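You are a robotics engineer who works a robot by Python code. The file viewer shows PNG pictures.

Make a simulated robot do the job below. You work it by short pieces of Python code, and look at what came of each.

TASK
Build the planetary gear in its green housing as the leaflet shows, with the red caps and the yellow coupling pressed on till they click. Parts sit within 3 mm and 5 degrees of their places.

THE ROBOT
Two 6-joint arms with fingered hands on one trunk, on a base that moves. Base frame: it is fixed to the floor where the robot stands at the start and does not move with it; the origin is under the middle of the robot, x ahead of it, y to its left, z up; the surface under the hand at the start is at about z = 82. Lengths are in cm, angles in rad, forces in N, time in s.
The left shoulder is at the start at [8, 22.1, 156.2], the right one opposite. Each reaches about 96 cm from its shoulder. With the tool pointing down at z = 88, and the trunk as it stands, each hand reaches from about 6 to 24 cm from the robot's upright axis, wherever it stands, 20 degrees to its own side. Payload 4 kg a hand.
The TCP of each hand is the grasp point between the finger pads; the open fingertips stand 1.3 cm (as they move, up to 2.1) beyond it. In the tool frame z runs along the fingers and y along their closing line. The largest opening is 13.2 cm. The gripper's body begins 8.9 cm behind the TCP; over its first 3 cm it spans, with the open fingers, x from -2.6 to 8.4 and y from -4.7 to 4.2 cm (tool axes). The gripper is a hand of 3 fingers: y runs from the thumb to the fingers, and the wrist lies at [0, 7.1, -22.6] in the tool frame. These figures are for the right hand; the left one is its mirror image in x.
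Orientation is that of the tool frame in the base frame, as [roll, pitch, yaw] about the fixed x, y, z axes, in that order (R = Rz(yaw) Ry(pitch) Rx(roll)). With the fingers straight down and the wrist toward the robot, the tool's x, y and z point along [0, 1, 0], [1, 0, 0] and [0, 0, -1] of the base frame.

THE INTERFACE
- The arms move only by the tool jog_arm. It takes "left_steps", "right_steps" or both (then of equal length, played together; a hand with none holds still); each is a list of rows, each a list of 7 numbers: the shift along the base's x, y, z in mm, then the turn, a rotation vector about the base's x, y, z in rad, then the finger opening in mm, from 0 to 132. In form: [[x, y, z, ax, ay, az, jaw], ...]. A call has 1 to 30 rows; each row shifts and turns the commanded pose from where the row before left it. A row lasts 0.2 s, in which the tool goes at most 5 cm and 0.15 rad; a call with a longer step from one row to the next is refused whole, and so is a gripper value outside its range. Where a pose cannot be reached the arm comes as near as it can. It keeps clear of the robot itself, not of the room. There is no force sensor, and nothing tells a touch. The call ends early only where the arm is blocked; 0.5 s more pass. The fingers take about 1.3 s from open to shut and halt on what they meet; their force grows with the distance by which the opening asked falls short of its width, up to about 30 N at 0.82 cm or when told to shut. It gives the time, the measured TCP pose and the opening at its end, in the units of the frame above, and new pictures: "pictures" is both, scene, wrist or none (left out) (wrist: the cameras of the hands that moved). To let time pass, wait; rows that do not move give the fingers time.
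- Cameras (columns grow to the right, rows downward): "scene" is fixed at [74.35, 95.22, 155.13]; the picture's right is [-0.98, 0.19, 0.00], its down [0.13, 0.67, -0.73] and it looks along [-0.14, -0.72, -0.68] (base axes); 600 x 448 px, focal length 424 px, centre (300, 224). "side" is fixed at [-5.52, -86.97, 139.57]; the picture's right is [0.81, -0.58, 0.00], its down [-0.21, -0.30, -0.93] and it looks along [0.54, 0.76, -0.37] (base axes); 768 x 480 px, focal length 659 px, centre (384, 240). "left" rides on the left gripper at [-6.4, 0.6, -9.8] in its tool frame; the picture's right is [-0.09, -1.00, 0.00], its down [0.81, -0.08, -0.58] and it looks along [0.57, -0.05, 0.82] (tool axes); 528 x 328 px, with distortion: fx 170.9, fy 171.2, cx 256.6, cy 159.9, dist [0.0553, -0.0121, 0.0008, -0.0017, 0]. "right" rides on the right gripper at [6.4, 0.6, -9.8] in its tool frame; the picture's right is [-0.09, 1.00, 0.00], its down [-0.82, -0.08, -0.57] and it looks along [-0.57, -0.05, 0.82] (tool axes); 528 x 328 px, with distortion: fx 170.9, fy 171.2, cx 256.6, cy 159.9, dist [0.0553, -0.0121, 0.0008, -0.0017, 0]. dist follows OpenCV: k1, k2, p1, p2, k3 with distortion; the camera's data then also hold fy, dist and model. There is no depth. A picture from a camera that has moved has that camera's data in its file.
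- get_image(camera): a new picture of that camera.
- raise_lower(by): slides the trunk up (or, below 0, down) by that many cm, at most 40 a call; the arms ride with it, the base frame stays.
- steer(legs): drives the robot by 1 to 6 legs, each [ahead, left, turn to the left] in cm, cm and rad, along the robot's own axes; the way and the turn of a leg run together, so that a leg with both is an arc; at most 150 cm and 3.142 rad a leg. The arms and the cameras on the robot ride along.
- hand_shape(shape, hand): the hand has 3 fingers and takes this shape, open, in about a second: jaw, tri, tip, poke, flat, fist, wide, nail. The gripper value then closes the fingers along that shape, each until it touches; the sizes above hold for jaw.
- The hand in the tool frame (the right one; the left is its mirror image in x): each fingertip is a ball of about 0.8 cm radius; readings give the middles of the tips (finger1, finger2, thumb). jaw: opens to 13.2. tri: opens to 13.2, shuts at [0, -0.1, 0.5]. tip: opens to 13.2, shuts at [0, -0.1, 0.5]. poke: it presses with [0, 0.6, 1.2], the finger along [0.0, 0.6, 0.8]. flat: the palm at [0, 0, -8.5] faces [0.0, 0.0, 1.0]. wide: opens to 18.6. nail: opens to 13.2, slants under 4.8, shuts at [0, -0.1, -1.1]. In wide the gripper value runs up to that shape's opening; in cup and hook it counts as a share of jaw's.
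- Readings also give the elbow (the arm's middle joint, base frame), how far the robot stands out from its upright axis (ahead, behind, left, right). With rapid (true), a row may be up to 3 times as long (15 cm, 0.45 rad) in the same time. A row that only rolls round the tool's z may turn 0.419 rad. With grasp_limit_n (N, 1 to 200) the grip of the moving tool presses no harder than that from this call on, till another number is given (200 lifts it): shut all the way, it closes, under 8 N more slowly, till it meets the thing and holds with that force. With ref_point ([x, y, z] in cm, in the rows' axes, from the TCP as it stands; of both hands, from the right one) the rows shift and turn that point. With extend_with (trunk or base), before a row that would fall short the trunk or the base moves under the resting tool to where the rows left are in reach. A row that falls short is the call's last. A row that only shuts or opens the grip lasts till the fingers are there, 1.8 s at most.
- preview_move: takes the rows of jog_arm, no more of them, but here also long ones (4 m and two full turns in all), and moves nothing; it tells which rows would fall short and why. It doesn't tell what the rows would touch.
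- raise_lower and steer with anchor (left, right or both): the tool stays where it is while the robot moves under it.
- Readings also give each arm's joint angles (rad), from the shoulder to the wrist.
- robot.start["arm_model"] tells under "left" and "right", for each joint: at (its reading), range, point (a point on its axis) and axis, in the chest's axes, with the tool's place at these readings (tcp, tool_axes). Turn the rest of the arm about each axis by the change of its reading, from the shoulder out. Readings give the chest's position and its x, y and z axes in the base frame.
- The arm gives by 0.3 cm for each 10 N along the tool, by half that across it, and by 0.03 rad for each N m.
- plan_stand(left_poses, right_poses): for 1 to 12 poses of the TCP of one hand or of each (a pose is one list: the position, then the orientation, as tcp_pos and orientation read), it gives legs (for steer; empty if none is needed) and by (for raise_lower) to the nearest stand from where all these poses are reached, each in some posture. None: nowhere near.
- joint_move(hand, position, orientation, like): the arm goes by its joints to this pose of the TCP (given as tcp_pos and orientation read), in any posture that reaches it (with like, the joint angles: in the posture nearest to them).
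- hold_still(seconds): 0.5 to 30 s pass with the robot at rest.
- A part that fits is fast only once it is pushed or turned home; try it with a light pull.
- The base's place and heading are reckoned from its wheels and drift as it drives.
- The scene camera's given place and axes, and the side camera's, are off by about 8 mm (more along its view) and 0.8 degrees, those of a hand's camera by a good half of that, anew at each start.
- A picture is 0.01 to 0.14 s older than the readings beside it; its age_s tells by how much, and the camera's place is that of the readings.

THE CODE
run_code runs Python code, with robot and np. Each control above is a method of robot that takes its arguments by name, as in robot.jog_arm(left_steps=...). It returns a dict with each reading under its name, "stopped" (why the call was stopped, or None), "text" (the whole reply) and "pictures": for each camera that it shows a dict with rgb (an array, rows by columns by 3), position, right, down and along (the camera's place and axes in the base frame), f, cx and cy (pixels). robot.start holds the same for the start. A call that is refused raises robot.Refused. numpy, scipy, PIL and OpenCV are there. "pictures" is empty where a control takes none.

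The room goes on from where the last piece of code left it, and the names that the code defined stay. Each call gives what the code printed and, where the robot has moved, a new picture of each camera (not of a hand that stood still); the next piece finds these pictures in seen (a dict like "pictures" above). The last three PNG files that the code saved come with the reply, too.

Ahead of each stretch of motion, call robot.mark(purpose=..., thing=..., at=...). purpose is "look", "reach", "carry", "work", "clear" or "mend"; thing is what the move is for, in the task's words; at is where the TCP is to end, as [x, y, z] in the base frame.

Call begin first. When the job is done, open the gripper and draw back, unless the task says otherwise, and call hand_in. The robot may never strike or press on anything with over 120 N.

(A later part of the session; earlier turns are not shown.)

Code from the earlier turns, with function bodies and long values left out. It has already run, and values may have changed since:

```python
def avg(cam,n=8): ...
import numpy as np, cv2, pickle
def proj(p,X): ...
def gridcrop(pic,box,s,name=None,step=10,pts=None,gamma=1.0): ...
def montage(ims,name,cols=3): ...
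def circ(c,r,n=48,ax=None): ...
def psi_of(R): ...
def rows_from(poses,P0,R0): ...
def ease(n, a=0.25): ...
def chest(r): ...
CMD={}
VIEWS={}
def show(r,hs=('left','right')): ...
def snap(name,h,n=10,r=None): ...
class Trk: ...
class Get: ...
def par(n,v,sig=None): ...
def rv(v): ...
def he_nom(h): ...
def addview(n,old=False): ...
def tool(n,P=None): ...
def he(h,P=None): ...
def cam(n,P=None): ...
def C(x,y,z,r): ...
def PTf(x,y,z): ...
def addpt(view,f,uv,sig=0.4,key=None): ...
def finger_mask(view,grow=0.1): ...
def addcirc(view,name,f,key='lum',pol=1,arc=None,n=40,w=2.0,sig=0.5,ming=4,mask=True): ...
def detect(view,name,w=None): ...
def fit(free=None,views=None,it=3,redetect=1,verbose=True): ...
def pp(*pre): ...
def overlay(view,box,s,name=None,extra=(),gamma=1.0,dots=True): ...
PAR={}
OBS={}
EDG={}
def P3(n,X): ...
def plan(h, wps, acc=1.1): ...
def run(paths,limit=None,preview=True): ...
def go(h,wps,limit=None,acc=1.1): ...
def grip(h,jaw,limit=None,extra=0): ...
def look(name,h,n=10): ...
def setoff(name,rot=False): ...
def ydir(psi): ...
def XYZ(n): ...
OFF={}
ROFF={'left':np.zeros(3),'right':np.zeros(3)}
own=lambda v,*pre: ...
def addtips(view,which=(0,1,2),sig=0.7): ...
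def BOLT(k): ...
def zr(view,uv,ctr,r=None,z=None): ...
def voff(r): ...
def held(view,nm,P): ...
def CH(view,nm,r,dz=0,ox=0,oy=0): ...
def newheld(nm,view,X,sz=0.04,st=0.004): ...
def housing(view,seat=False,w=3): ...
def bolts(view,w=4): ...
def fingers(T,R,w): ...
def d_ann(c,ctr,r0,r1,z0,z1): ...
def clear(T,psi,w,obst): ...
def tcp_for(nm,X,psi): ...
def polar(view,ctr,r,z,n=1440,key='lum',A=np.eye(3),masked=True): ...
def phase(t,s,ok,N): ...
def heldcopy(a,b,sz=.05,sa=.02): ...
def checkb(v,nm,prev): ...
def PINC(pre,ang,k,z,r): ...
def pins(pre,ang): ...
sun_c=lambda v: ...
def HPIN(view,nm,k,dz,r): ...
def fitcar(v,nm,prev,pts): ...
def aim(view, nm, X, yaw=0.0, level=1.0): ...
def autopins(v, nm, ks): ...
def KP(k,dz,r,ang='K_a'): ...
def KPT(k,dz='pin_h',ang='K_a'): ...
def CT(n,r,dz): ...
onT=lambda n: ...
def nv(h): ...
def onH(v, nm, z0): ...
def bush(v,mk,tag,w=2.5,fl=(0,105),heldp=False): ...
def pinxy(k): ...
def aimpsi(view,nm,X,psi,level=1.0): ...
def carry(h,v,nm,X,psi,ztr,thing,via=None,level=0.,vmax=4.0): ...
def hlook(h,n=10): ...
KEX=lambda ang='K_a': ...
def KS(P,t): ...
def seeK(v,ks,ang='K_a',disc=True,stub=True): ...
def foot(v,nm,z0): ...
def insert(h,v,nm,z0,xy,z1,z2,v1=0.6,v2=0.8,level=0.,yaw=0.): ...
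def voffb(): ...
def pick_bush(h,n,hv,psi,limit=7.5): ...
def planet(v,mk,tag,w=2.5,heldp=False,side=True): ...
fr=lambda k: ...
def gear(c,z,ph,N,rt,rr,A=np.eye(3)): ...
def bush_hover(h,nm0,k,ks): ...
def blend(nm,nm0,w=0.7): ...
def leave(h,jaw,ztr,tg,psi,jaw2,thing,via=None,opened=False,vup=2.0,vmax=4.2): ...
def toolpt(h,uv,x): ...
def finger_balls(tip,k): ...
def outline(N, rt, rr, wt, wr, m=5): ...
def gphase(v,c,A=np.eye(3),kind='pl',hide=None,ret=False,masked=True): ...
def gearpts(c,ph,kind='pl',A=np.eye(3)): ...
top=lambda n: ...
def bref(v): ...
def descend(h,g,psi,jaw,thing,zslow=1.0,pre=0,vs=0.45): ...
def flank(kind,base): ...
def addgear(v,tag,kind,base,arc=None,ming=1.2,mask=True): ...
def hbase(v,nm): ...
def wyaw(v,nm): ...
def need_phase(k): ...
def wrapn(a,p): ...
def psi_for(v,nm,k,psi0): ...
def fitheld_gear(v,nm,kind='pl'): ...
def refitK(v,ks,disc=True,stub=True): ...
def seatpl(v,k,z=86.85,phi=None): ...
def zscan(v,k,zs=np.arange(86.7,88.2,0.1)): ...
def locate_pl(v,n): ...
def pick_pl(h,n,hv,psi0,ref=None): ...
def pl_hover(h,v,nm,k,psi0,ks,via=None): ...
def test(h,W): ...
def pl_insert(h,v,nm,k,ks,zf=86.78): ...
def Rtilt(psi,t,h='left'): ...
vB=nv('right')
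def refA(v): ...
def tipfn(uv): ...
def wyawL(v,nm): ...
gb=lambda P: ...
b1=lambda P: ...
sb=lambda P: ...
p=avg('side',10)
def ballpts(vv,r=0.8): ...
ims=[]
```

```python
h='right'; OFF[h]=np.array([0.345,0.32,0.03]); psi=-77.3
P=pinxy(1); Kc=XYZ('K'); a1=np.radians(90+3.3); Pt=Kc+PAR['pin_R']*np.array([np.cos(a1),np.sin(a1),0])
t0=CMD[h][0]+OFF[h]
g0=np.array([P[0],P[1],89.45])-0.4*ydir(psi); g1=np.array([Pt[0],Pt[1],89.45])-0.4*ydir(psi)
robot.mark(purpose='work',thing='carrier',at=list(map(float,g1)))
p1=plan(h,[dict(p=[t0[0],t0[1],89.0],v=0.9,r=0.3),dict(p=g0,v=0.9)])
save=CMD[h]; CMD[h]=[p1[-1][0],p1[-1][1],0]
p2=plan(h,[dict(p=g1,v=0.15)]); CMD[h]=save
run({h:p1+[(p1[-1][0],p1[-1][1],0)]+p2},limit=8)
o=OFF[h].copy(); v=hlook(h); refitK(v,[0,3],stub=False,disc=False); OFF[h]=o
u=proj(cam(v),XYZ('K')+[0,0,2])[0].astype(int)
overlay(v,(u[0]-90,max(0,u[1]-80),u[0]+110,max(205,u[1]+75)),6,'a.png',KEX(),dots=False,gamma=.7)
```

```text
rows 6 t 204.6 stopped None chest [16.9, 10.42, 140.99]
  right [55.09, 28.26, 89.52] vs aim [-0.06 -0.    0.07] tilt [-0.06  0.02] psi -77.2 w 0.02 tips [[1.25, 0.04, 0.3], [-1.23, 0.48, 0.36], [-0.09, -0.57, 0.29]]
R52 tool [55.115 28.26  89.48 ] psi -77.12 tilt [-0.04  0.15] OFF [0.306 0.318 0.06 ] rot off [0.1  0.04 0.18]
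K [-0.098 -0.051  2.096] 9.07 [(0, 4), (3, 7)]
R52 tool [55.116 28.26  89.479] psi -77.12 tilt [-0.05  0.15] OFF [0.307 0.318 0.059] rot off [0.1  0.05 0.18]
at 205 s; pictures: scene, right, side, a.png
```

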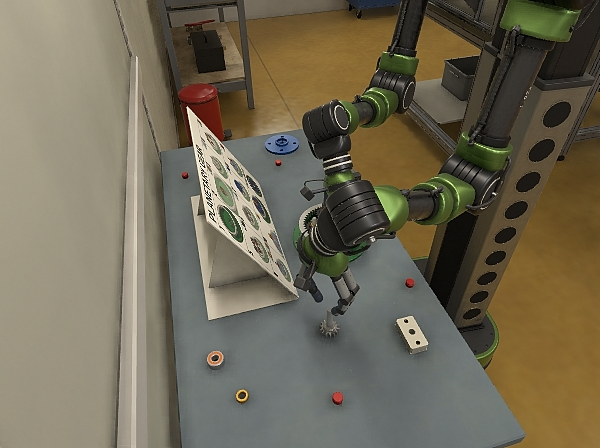

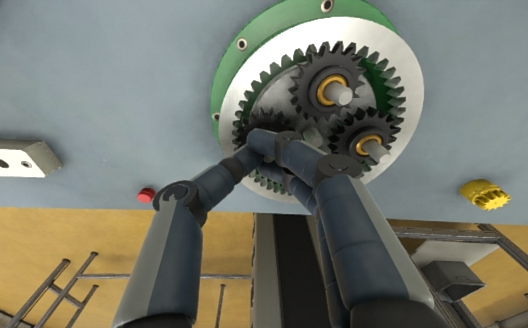

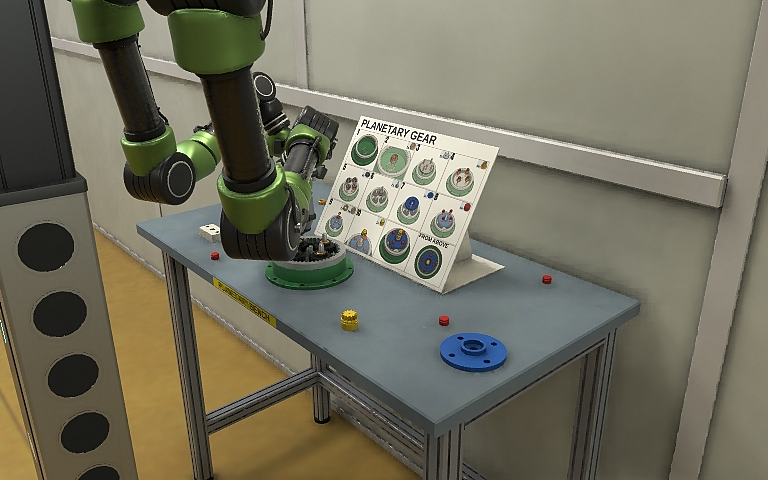

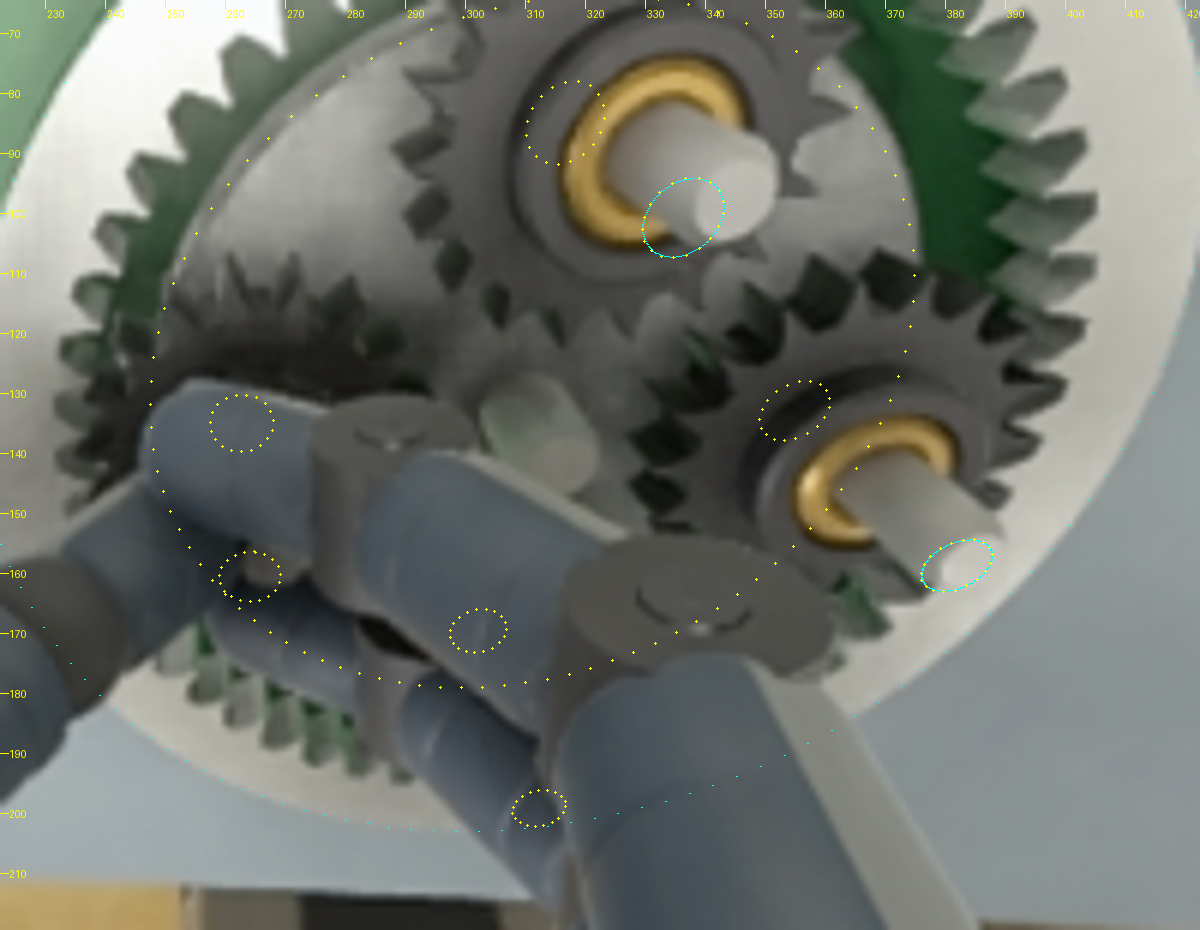

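```python
PAR['K_a']=np.radians(4.0); PAR['K.x']=PAR['seat.x']-0.07; PAR['K.y']=PAR['seat.y']-0.02
for it in range(2): refitK(v,[0,3],stub=False,disc=True)
OFF[h]=o
for k in [k for k in OBS if k[1][0]=='P' and k[1][1].isdigit()]: OBS.pop(k); EDG.pop(k,None)
ex=[]
for k in (0,1,3):
    P=pinxy(k); ph=gphase(v,[P[0],P[1],86.8]); print(k,ph,'need',need_phase(k),'dev',wrapn(ph[0]-need_phase(k),20)); ex.append(gearpts([P[0],P[1],86.8],ph[0]))
overlay(v,(225,45,425,205),6,'a.png',KEX()[::2][:4]+ex,dots=False,gamma=.7)
```

```text
K [-0.006 -0.079  2.096] 4.72 [(0, 9), (3, 2)]
R52 tool [55.116 28.262 89.479] psi -77.13 tilt [-0.06  0.14] OFF [0.307 0.32  0.059] rot off [0.09 0.06 0.17]
K [ 0.064 -0.058  2.096] 3.35 [(0, 15), (3, 2)]
R52 tool [55.112 28.262 89.482] psi -77.12 tilt [-0.01  0.15] OFF [0.302 0.32  0.062] rot off [0.1  0.01 0.18]
0 (np.float64(19.25), np.float64(1.251070915886291)) need 8.790220342107649 dev -9.540220342107649
1 (np.float64(15.0), np.float64(1.4797637352052895)) need 8.798988579061174 dev 6.201011420938826
3 (np.float64(18.5), np.float64(1.2743619604762182)) need 5.736704166746549 dev -7.236704166746549
at 205 s; pictures: a.png
```

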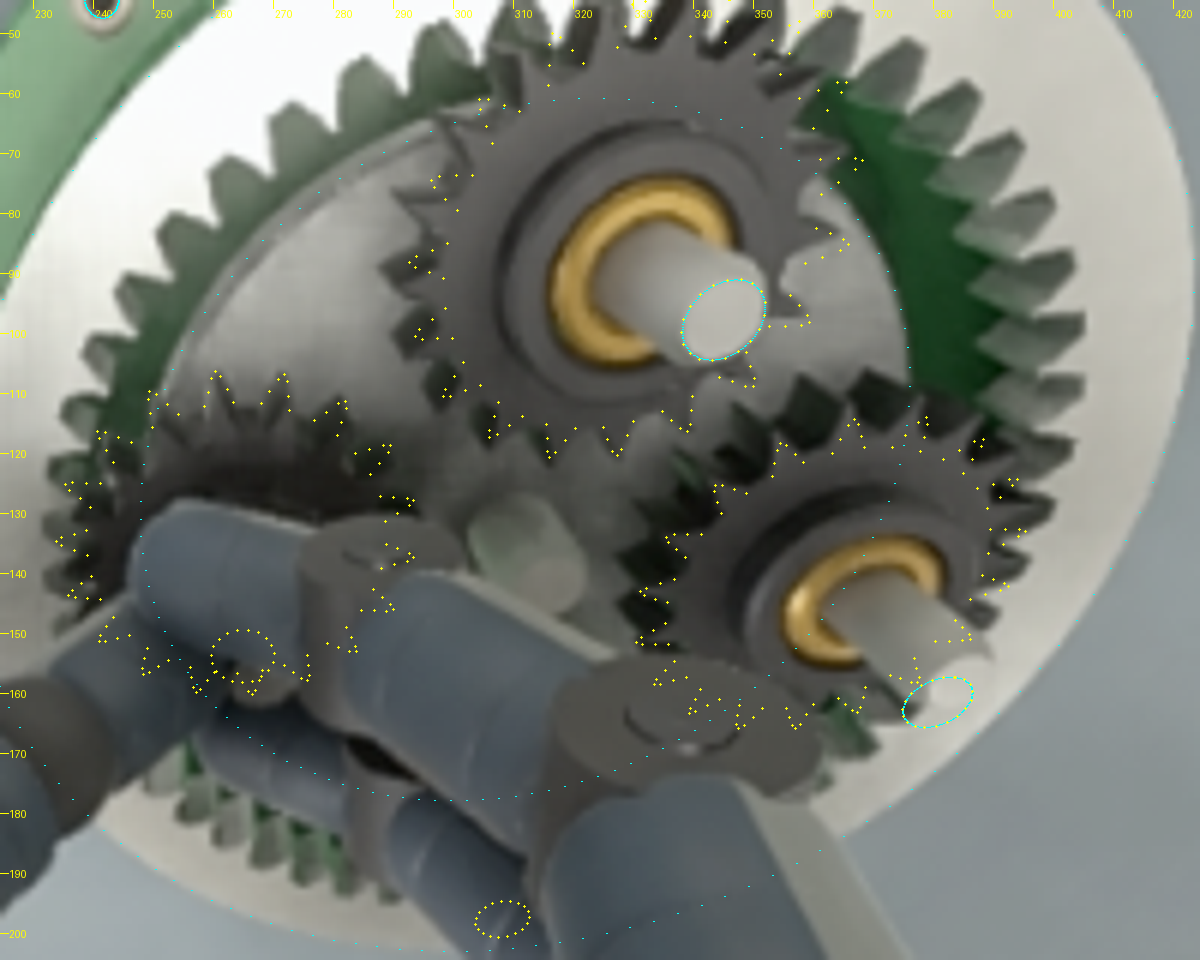

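```python
robot.mark(purpose='clear',thing='carrier',at=list(map(float,g1)))
grip(h,40)
v=hlook(h); PAR['K_a']=np.radians(6.0); PAR['K.x']=PAR['seat.x']-0.07; PAR['K.y']=PAR['seat.y']-0.02
overlay(v,(225,45,425,205),6,'a.png',KEX()[::2][:4],dots=False,gamma=.7)
```

```text
rows 1 t 205.6 stopped None chest [16.92, 10.38, 140.99]
  right [55.08, 28.01, 89.56] vs aim [-0.07 -0.25  0.11] tilt [-0.06  0.02] psi -77.2 w 4.05 tips [[1.2, 2.69, 0.6], [-1.18, 2.84, 0.51], [0.08, -2.97, 0.45]]
R53 tool [55.164 28.168 89.469] psi -77.14 tilt [-0.03  0.13] OFF [0.355 0.226 0.049] rot off [0.08 0.03 0.16]
at 206 s; pictures: scene, right, side, a.png
```

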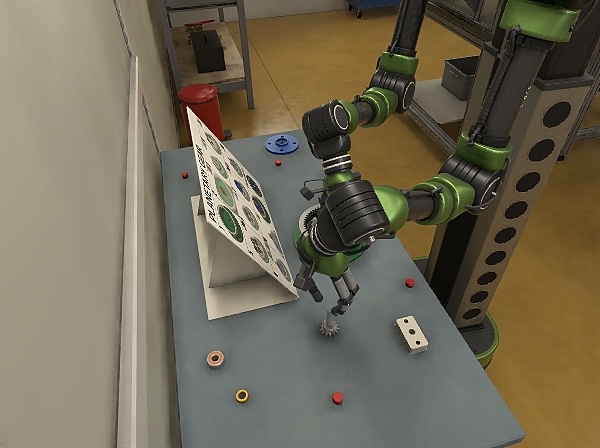

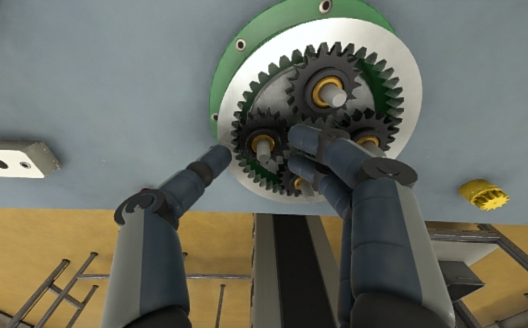

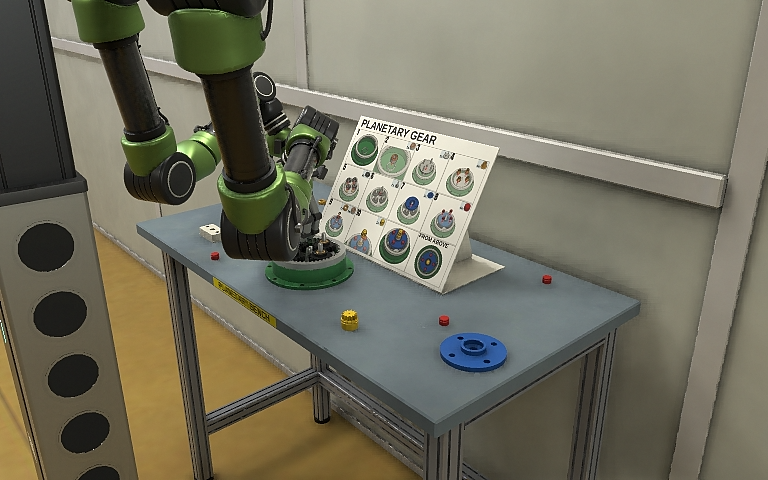

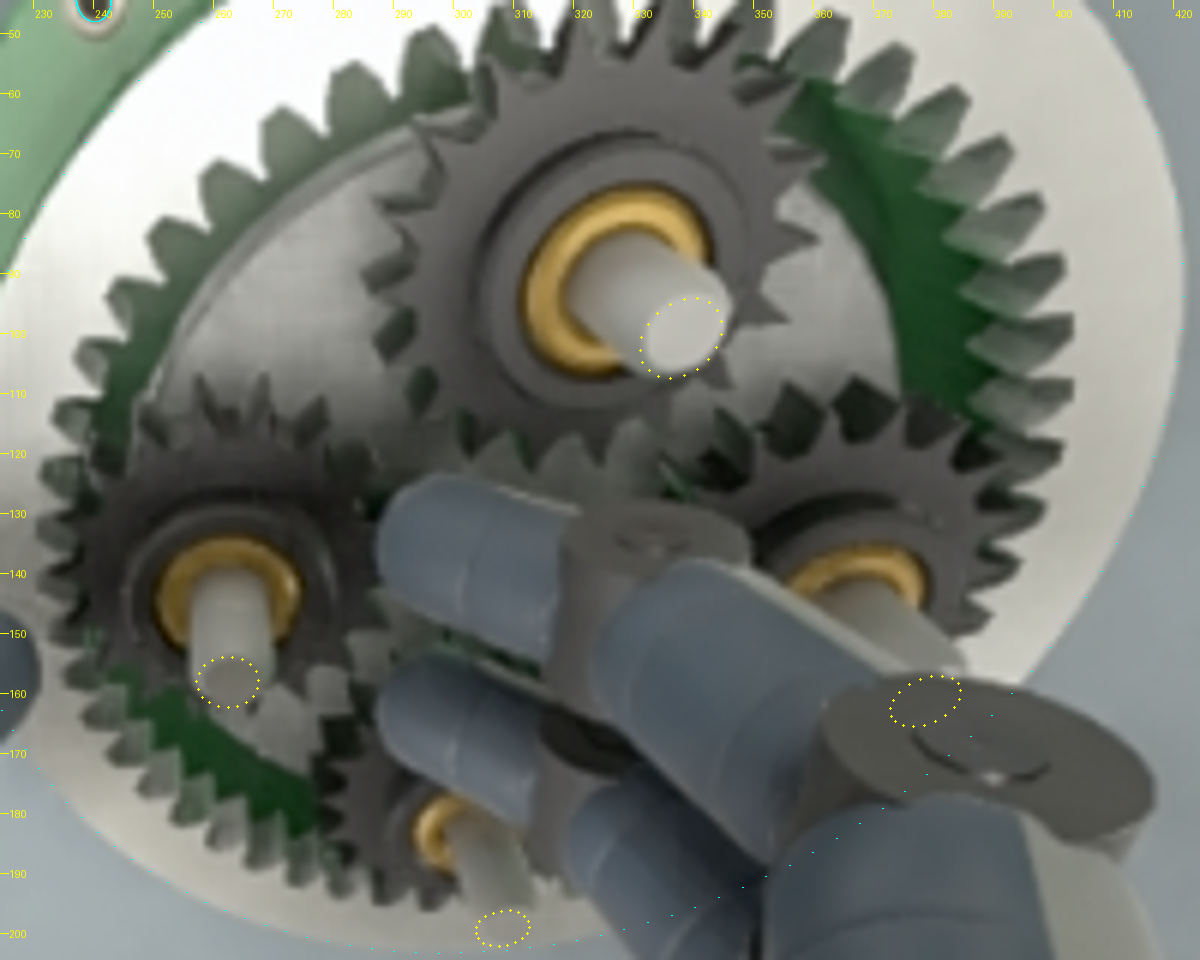

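```python
for it in range(2): refitK(v,[0,1],stub=False,disc=False)
def sun_need(k,ph):
    P=pinxy(k); Kc=XYZ('K'); al=np.degrees(np.arctan2(P[1]-Kc[1],P[0]-Kc[0])); e=wrapn(ph-(al+180),20); return (al-e*18/14+180/14)%(360/14)
def plphase(v,k):
    n='P%d'%k; P=pinxy(k)
    for q in [q for q in OBS if q[1].startswith(n)]: OBS.pop(q); EDG.pop(q,None)
    par(n+'.x',P[0],0.06); par(n+'.y',P[1],0.06); par(n+'.z',86.8,0.05)
    ph=gphase(v,XYZ(n)); par(n+'.w',np.radians(ph[0]))
    addgear(v,n+'g','pl',lambda P:(np.array([P[n+'.x'],P[n+'.y'],P[n+'.z']]),np.eye(3),P[n+'.w']))
    fit(own(n),[v],redetect=3,verbose=0); w=np.degrees(PAR[n+'.w'])%20
    print(n,(XYZ(n)-[P[0],P[1],0]).round(2),'phase %.1f (%.1f, %.2f)'%(w,*ph),'dev %.1f'%wrapn(w-need_phase(k),20),'sun needs %.1f'%sun_need(k,w))
    return gearpts(XYZ(n),w)
ex=[plphase(v,k) for k in range(4)]
overlay(v,(225,45,425,205),6,'a.png',ex,dots=False,gamma=.7)
# sun
for q in [q for q in OBS if q[1].startswith('sun')]: OBS.pop(q); EDG.pop(q,None)
par('sun_g',1.4,0.2)
for vv in ('L49','L34','L35','L3','L7'):
    addgear(vv,'sung','sun',sb,arc=None if vv=='L49' else (0,100))
fit(own('sun','sun_g'),['L49','L34','L35','L3','L7'],redetect=3,verbose=0); pp('sun.','sun_g')
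c=sb(PAR)[0]; ims=[]
for vv in ('L49','L34','L35','L7'):
    u=proj(cam(vv),c)[0].astype(int); ims.append(overlay(vv,(u[0]-30,u[1]-28,u[0]+30,u[1]+42),7,None,[gearpts(c,np.degrees(PAR['sun.w']),'sun'),circ([c[0],c[1],88.96],.45,24),circ([c[0],c[1],84.0],1.25,24)],gamma=.8,dots=False))
montage(ims,'b.png',4)
```

```text
K [-0.018 -0.039  2.096] 6.15 [(0, 14), (1, 7)]
R53 tool [55.162 28.17  89.465] psi -77.14 tilt [-0.01  0.11] OFF [0.353 0.228 0.045] rot off [0.06 0.01 0.16]
K [-0.01  -0.051  2.096] 6.29 [(0, 15), (1, 6)]
R53 tool [55.164 28.169 89.465] psi -77.13 tilt [-0.03  0.11] OFF [0.355 0.227 0.045] rot off [0.06 0.03 0.17]
P0 [-0.07  0.02 86.78] phase 3.8 (3.5, 1.58) dev 0.6 sun needs 22.3
P1 [-0.02 -0.02 86.85] phase 18.3 (18.2, 1.49) dev -3.3 sun needs 3.8
P2 [-0.01  0.02 86.8 ] phase 19.2 (19.5, 1.56) dev -1.5 sun needs 2.5
P3 [-0.    0.04 86.8 ] phase 2.5 (3.0, 1.63) dev 0.1 sun needs 24.1
sun.x=62.176(0.006)  sun.y=49.616(0.007)  sun_g=1.420(0.009)  sun.w=0.086(0.003)
at 206 s; pictures: a.png, b.png
```

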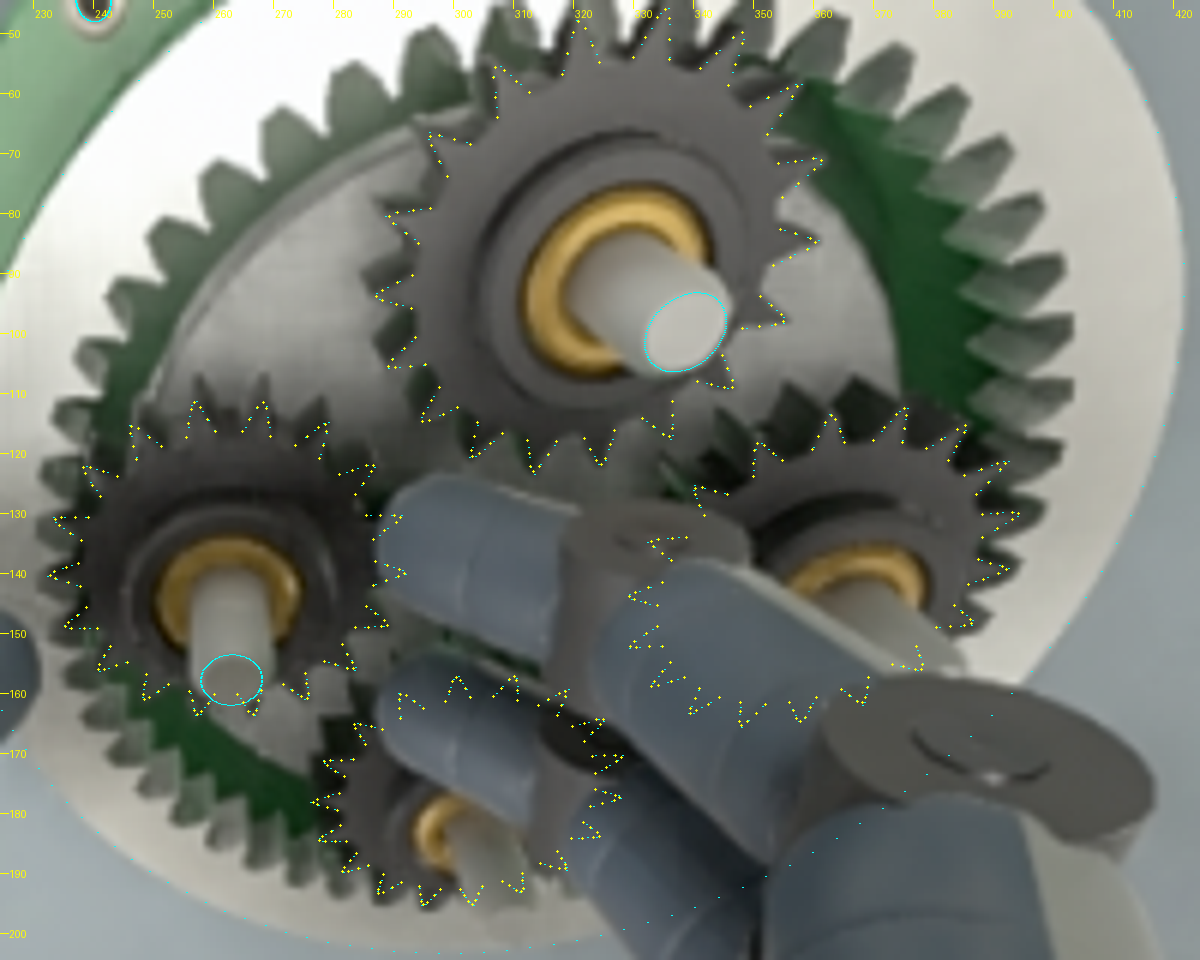

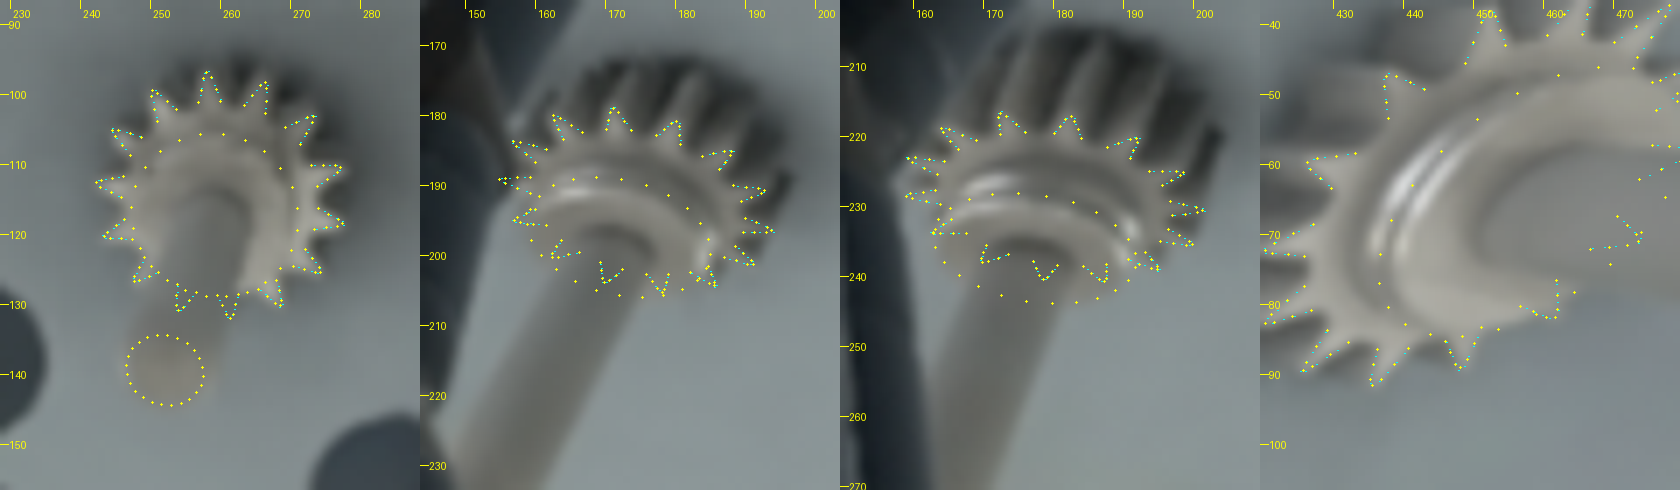

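```python
setoff('L49')
Rg=Rtilt(135,-7.5); Rtrue=rv(ROFF['left'])@Rg
gS=np.array([PAR['sun.x'],PAR['sun.y'],PAR['tab']+4.4])-Rtrue@[0,0.42,0.45]
pl=plan('left',[dict(p=gS+[0,0,3.6],R=Rg,v=1.2,r=0.5),dict(p=gS+[0,0,0.8],v=1.2),dict(p=gS,v=0.6)])
h='right'; OFF[h]=np.array([0.35,0.22,0.04]); t0=CMD[h][0]+OFF[h]; tg=np.array([60.45,-20.25,88.6])
W=[dict(p=[t0[0],t0[1],93],v=2.0,r=1.5,r2=4),dict(p=[58,0,93],psi=-92,jaw=90,v=4.4,r=6),dict(p=[tg[0],tg[1],92.5],psi=-100,jaw=130,v=4.4,r=3.5),dict(p=tg,v=2)]
pr=plan(h,W); print(len(pl),len(pr))
pl=[(CMD['left'][0],CMD['left'][1],CMD['left'][2])]*max(0,len(pr)-len(pl)-3)+pl
robot.mark(purpose='reach',thing='sun gear',at=list(map(float,gS)))
run({'left':pl,'right':pr})
vB=nv('right'); look(vB,'right',12)
v=nv('left'); look(v,'left',8)
addgear(v,'sung','sun',sb); fit(own(v),[v],redetect=3,verbose=0); setoff(v); print('miss',tool(v)[0]-gS)
c=sb(PAR)[0]
overlay(v,(195,85,325,200),8,'a.png',[gearpts(c,np.degrees(PAR['sun.w']),'sun'),circ([c[0],c[1],88.96],.45,24)],gamma=.8,dots=False)
```

```text
L49 tool [62.497 49.192 91.623] psi 135.03 tilt [-4.95  5.21] OFF [0.202 0.107 0.083] rot off [-0.08 -0.34  0.  ]
6 21
right hand would fall short: row 17 (row 17: joint 5 at its end (1 is at the shoulder); short by 2.1 cm and 0.017 rad; another posture of the arm reaches the last pose; with extend_with the robot looks for a place from which the rows are in reach)
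left fingertips at the last pose, as now bent (base frame): [[61.9, 51.6, 86.4], [60.2, 49.9, 86.4], [64.1, 47.8, 86.1]]
right fingertips at the last pose, as now bent (base frame): [[61.2, -23.3, 88.1], [58.8, -22.9, 88.1], [61.0, -17.5, 88.2]]
Traceback (most recent call last):
  File "code120", line 10, in <module>
    run({'left':pl,'right':pr})
    ~~~^^^^^^^^^^^^^^^^^^^^^^^^
RuntimeError: not in reach
at 206 s; pictures: scene, side
```

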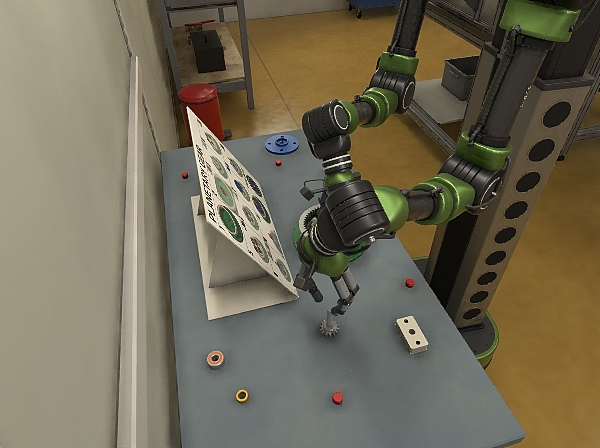

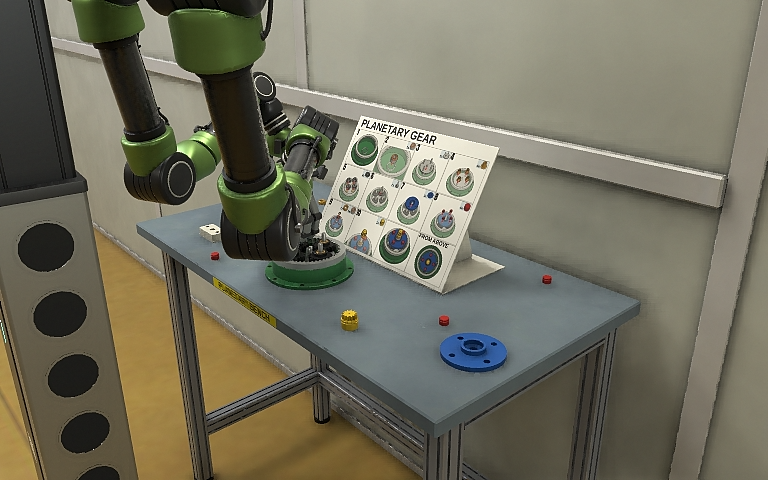

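```python
for psi in (-105,-110,-115,-120,-130,-140):
    W=[dict(p=[t0[0],t0[1],93],v=2.0,r=1.5,r2=4),dict(p=[58,0,93],psi=(psi-77)/2-5,jaw=90,v=4.4,r=6),dict(p=[tg[0],tg[1],92.5],psi=psi,jaw=130,v=4.4,r=3.5),dict(p=[tg[0],tg[1],83.2],v=3)]
    print(psi,test(h,W))
for psi in (-95,-100,-105,-110,-115,-120):
    W=[dict(p=[t0[0],t0[1],93],v=2.0,r=1.5,r2=4),dict(p=[55.5,23.9,96],psi=psi,v=4),dict(p=[55.5,23.9,89],v=3)]
    print('housing',psi,test(h,W))
```

```text
-105 every row is in reach
-110 every row is in reach
-115 every row is in reach
-120 every row is in reach
-130 every row is in reach
-140 every row is in reach
housing -95 every row is in reach
housing -100 every row is in reach
housing -105 every row is in reach
housing -110 every row is in reach
housing -115 every row is in reach
housing -120 every row is in reach
at 206 s; pictures: scene, side
```

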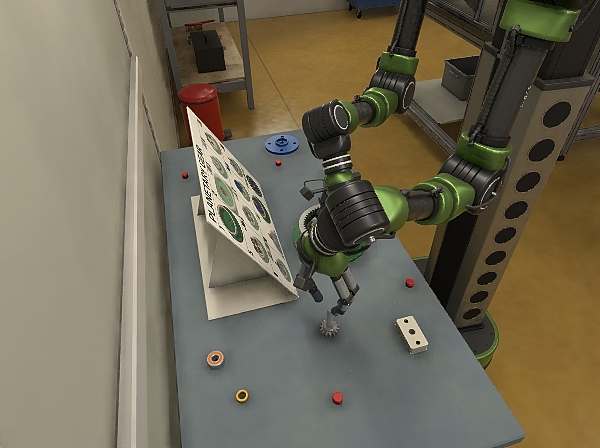

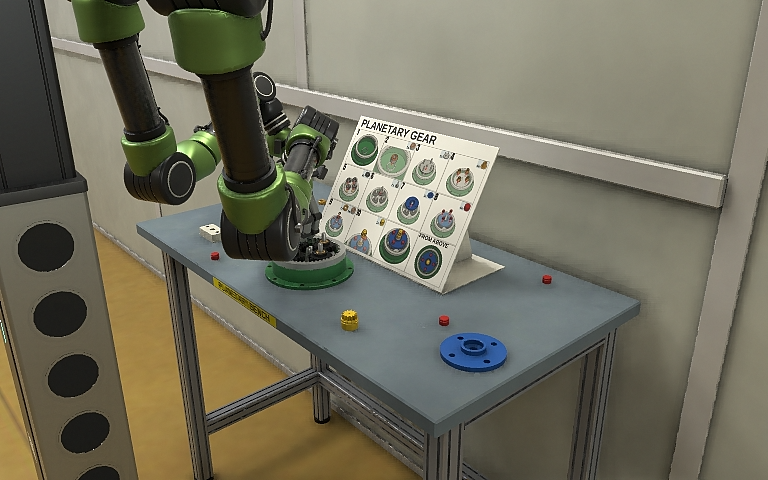

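```python
psi=-115
pl=plan('left',[dict(p=gS+[0,0,3.6],R=Rg,v=1.2,r=0.5),dict(p=gS+[0,0,0.8],v=1.2),dict(p=gS,v=0.6)])
W=[dict(p=[t0[0],t0[1],93],v=2.0,r=1.5,r2=4),dict(p=[58,0,93],psi=-100,jaw=90,v=4.4,r=6),dict(p=[tg[0],tg[1],92.5],psi=psi,jaw=130,v=4.4,r=3.5),dict(p=tg,v=2)]
pr=plan(h,W); print(len(pl),len(pr))
pl=[(CMD['left'][0],CMD['left'][1],CMD['left'][2])]*max(0,len(pr)-len(pl)-3)+pl
robot.mark(purpose='reach',thing='sun gear',at=list(map(float,gS)))
run({'left':pl,'right':pr})
vB=nv('right'); look(vB,'right',12)
v=nv('left'); look(v,'left',8)
addgear(v,'sung','sun',sb); fit(own(v),[v],redetect=3,verbose=0); setoff(v); print('miss',tool(v)[0]-gS)
c=sb(PAR)[0]
overlay(v,(195,85,325,200),8,'a.png',[gearpts(c,np.degrees(PAR['sun.w']),'sun'),circ([c[0],c[1],88.96],.45,24)],gamma=.8,dots=False)
```

```text
6 22
rows 22 t 210.5 stopped None chest [16.93, 10.27, 141.0]
  left [62.67, 49.35, 86.75] vs aim [0.16 0.07 0.05] tilt [-4.96  5.11] psi 135.0 w 2.46 tips [[-1.23, 2.08, 0.52], [1.26, 2.13, 0.56], [-0.06, -2.16, 0.38]]
  right [60.26, -20.42, 88.57] vs aim [-0.19 -0.17 -0.03] tilt [-0.04 -0.08] psi -115.2 w 13.09 tips [[1.23, 7.33, 0.5], [-1.19, 7.27, 0.52], [0.01, -7.44, 0.52]]
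L50 tool [62.519 49.302 86.693] psi 135.06 tilt [-4.98  5.12] OFF [0.209 0.129 0.077] rot off [-0.17 -0.31  0.04]
miss [ 0.007  0.023 -0.006]
at 210 s; pictures: scene, right, left, side, a.png
```

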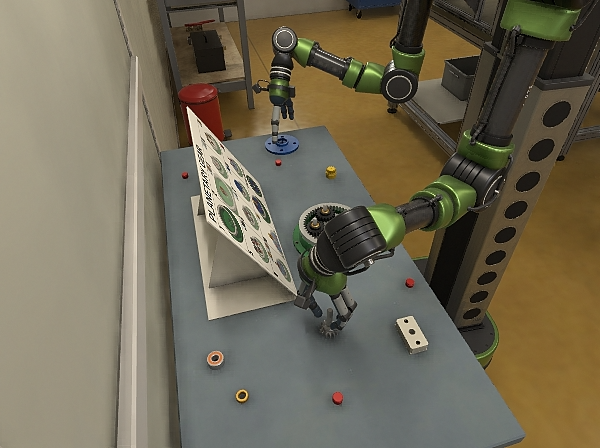

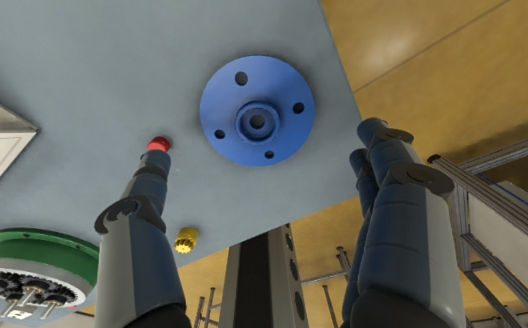

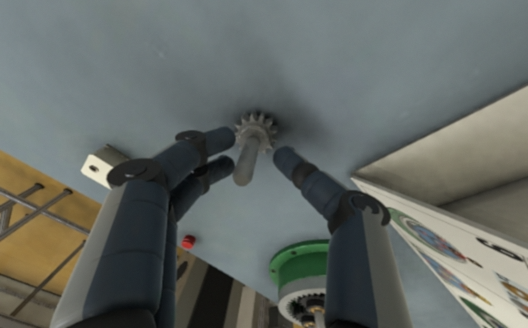

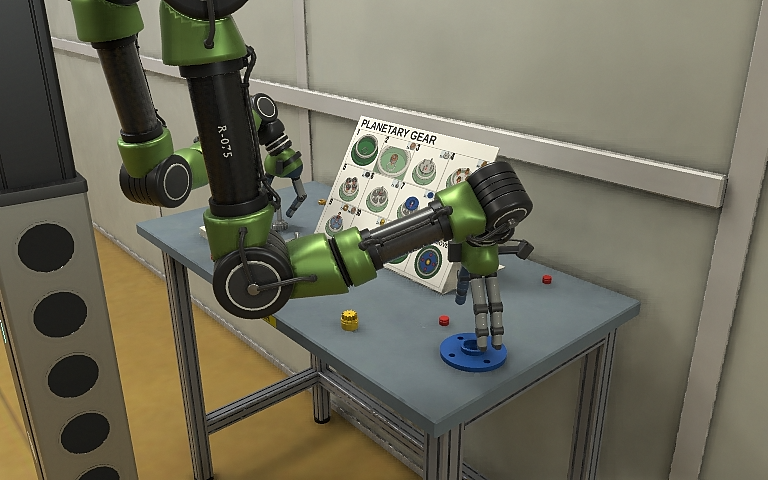

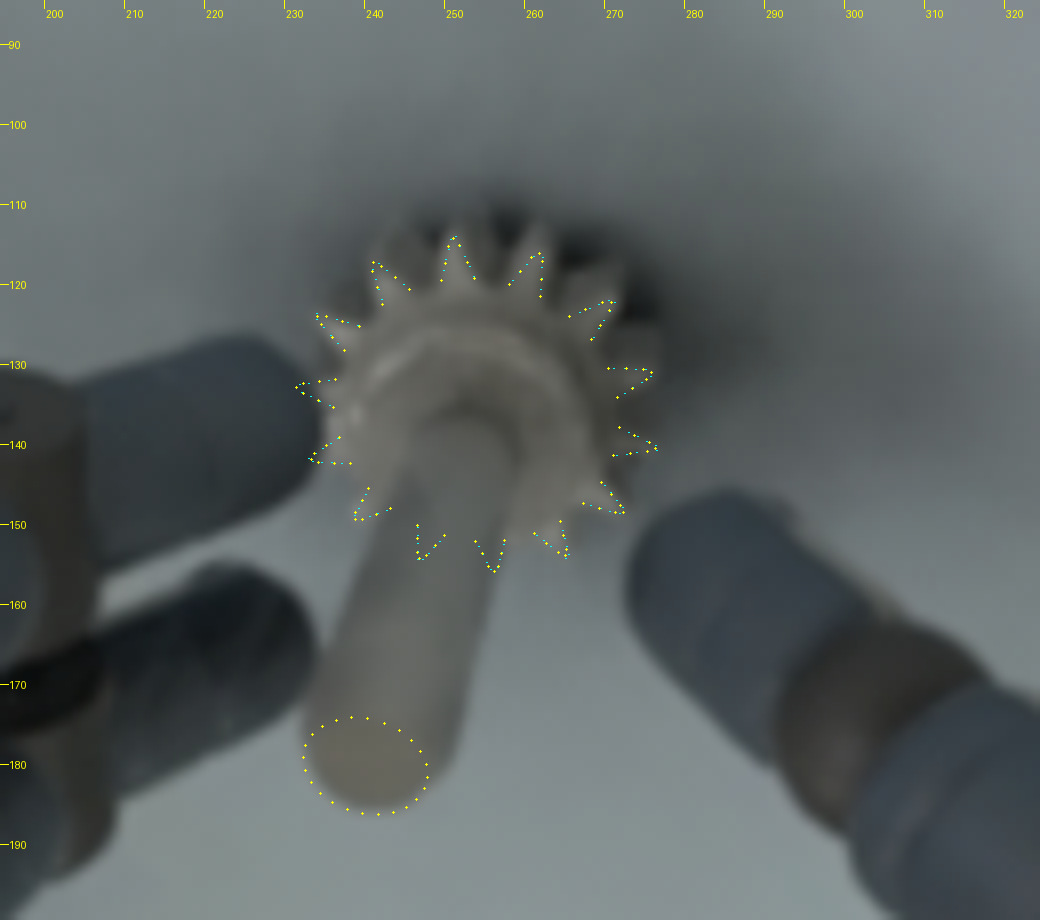

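```python
h='left'; vpre=v
par('sun_h',6.98,0.1); par('sun_rt',0.5,0.1)
addcirc(v,'sunt',CT('sun','sun_rt','sun_h'),'orange',1,arc=(80,180),n=28,w=2.5,ming=1.0)
fit(own('sun_h','sun_rt','sun_h'),[v],redetect=2,verbose=0) if False else fit(lambda k:k in('sun_h','sun_rt'),[v],redetect=3,verbose=0); pp('sun_')
def fitsun(v,nm,w=2.5,new=True):
    for it in range(2):
        addcirc(v,'hst',onH(v,nm,PAR['sun_g'])('sun_rt','sun_h'),'orange',1,arc=(80,180),n=28,w=w,ming=1.0,mask=False)
        fit(own(nm),[v],redetect=1,verbose=0)
        if it==0 and new:
            c,A=held(v,nm,Get(PAR)); ph=gphase(v,c,A,'sun'); par(nm+'.w',np.radians(ph[0])); print(ph)
        addgear(v,'hg','sun',hbase(v,nm)); fit(own(nm),[v],redetect=2,verbose=0)
    c,A=held(v,nm,Get(PAR)); pp(nm+'.'); print('tooth %.2f'%(wyaw(v,nm)%(360/14)),'tilt',np.degrees(A[:2,2]).round(2),'foot',foot(v,nm,PAR['sun_g']),len(OBS[(v,'hg')]['uv']))
    return [gearpts(c,np.degrees(PAR[nm+'.w']),'sun',A)]
r=grip(h,0,limit=7)
v=nv(h); look(v,h,5)
for i in range(3): PAR['%s.t%d'%(v,i)]=(tool(vpre)[0]-VIEWS[v]['T0'][0])[i]
nm='h'+v; newheld(nm,v,sb(PAR)[0],0.03,0.03)
ex=fitsun(v,nm)
overlay(v,(205,95,315,200),9,'a.png',ex,gamma=.8,dots=True)
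```

```text
sun_g=1.420(0.009)  sun_h=6.978(0.026)  sun_rt=0.456(0.016)  sun_r=0.600(-1.000)
rows 1 t 212.4 stopped None chest [16.95, 10.28, 141.0]
  left [62.68, 49.35, 86.71] vs aim [0.16 0.05 0.02] tilt [-4.96  5.11] psi 135.0 w 0.06 tips [[-1.17, 0.73, 0.53], [1.21, 0.85, 0.53], [-0.01, -0.86, 0.38]]
(np.float64(11.0), np.float64(1.5954883291796014))
hL51.x=0.025(0.021)  hL51.y=0.062(0.018)  hL51.z=3.381(0.029)  hL51.a=0.141(0.004)  hL51.b=-0.009(0.005)  hL51.w=0.229(0.009)
tooth 6.71 tilt [-1.07  0.19] foot [62.19  49.626 81.926] 37
at 212 s; pictures: scene, left, side, a.png
```

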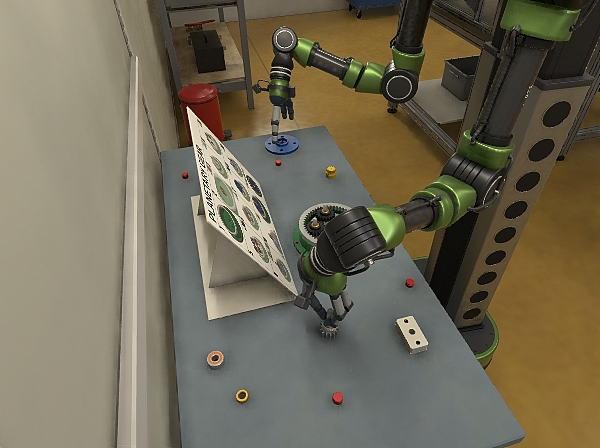

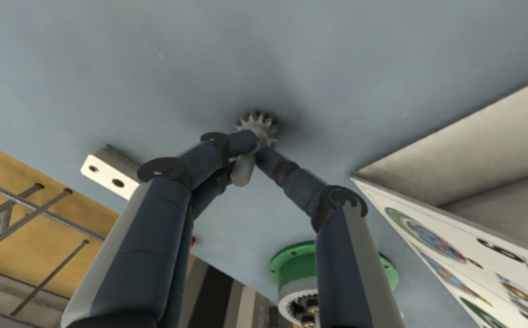

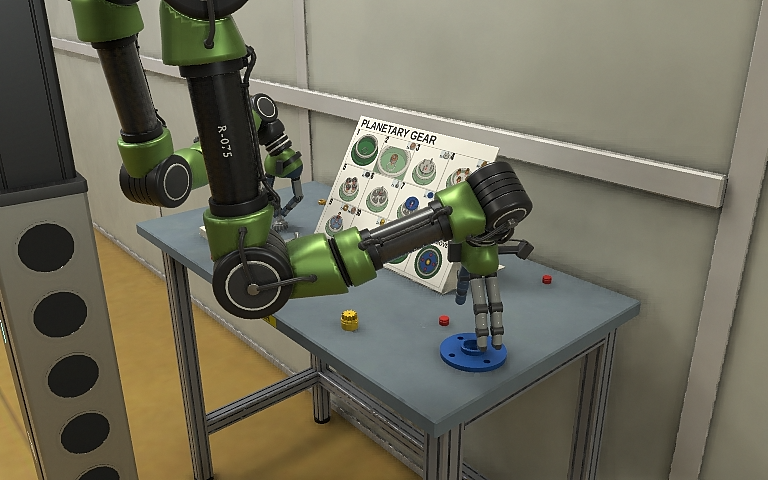

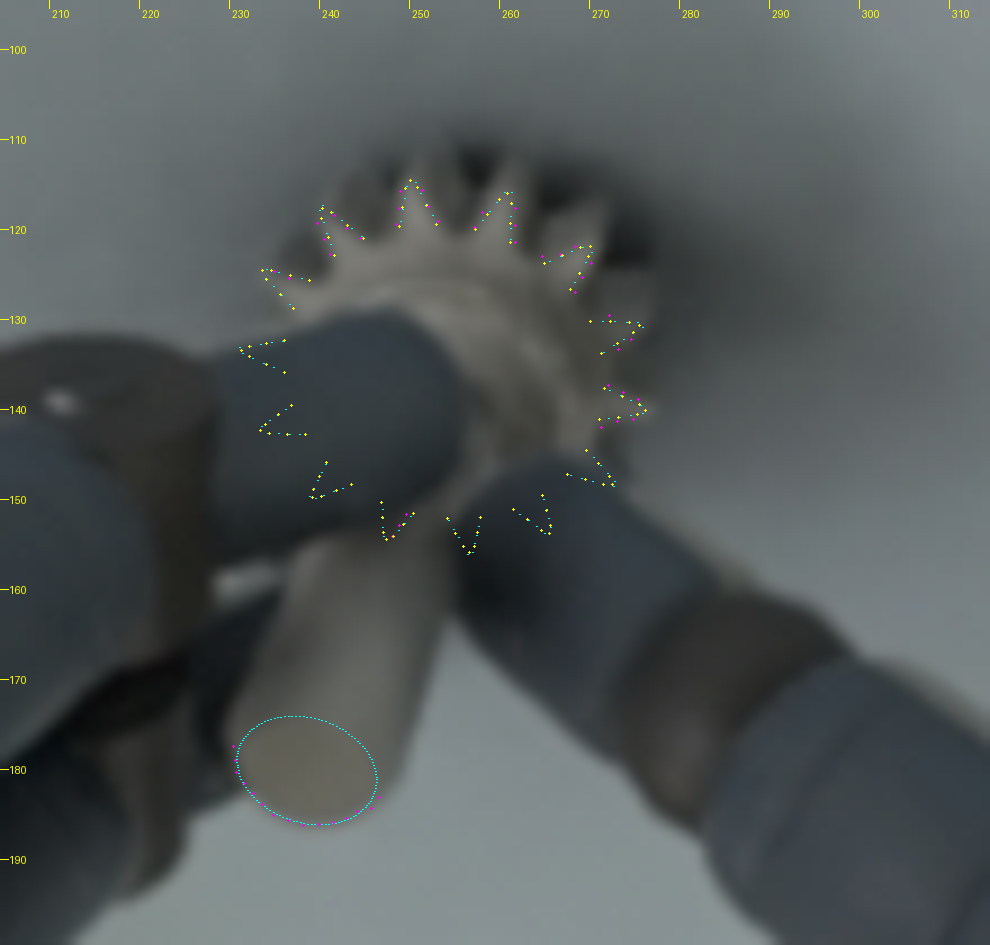

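```python
Kc=XYZ('K'); SG=PAR['sun_g']
psi=135+wrapn(0.2-wyaw(v,nm),360/14); print(psi)
carry(h,v,nm,[Kc[0],Kc[1],87.8+SG],psi,90.6+SG,'sun gear')
nm0=nm; v=hlook(h,6); nm='h'+v; heldcopy(nm0,nm,0.05,0.03); par(nm+'.w',PAR[nm0+'.w'])
ex=fitsun(v,nm,new=False)
refitK(v,[0,1,2,3],stub=False,disc=False); print('foot-K',foot(v,nm,SG)-XYZ('K'))
ex+=[plphase(v,k) for k in range(4)]
overlay(v,(165,30,345,200),6.5,'a.png',ex,gamma=.8,dots=False)
```

```text
128.4871629487625
rows 17 t 217.0 stopped None chest [16.94, 10.25, 141.23]
  left [56.1, 23.41, 92.5] vs aim [ 0.24 -0.08 -0.07] tilt [-4.68  5.6 ] psi 128.5 w 0.03 tips [[-1.2, 0.6, 0.5], [1.27, 0.94, 0.5], [-0.01, -0.86, 0.38]]
L52 tool [55.962 23.545 92.58 ] psi 128.56 tilt [-4.71  5.63] OFF [0.307 0.186 0.09 ] rot off [-0.21  0.05  0.17]
hL52.x=0.007(0.025)  hL52.y=0.003(0.018)  hL52.z=3.333(0.047)  hL52.a=0.162(0.005)  hL52.b=-0.007(0.007)  hL52.w=0.240(0.009)
tooth 0.90 tilt [-1.38  1.34] foot [55.715 23.838 87.856] 41
K [-0.015 -0.066  2.096] 6.64 [(0, 16), (1, 15)]
L52 tool [55.963 23.547 92.576] psi 128.56 tilt [-4.71  5.62] OFF [0.307 0.188 0.086] rot off [-0.22  0.05  0.17]
foot-K [ 0.172 -0.001  2.429]
P0 [-0.06  0.03 86.81] phase 3.9 (2.5, 1.32) dev 0.9 sun needs 23.0
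P1 [-0.05 -0.02 86.84] phase 17.6 (19.0, 1.34) dev -3.3 sun needs 5.4
P2 [ 0.01 -0.   86.79] phase 9.3 (5.0, 1.41) dev 9.5 sun needs 16.1
P3 [ 0.03 -0.04 86.8 ] phase 4.8 (3.2, 1.20) dev 2.9 sun needs 21.8
at 217 s; pictures: scene, left, side, a.png
```

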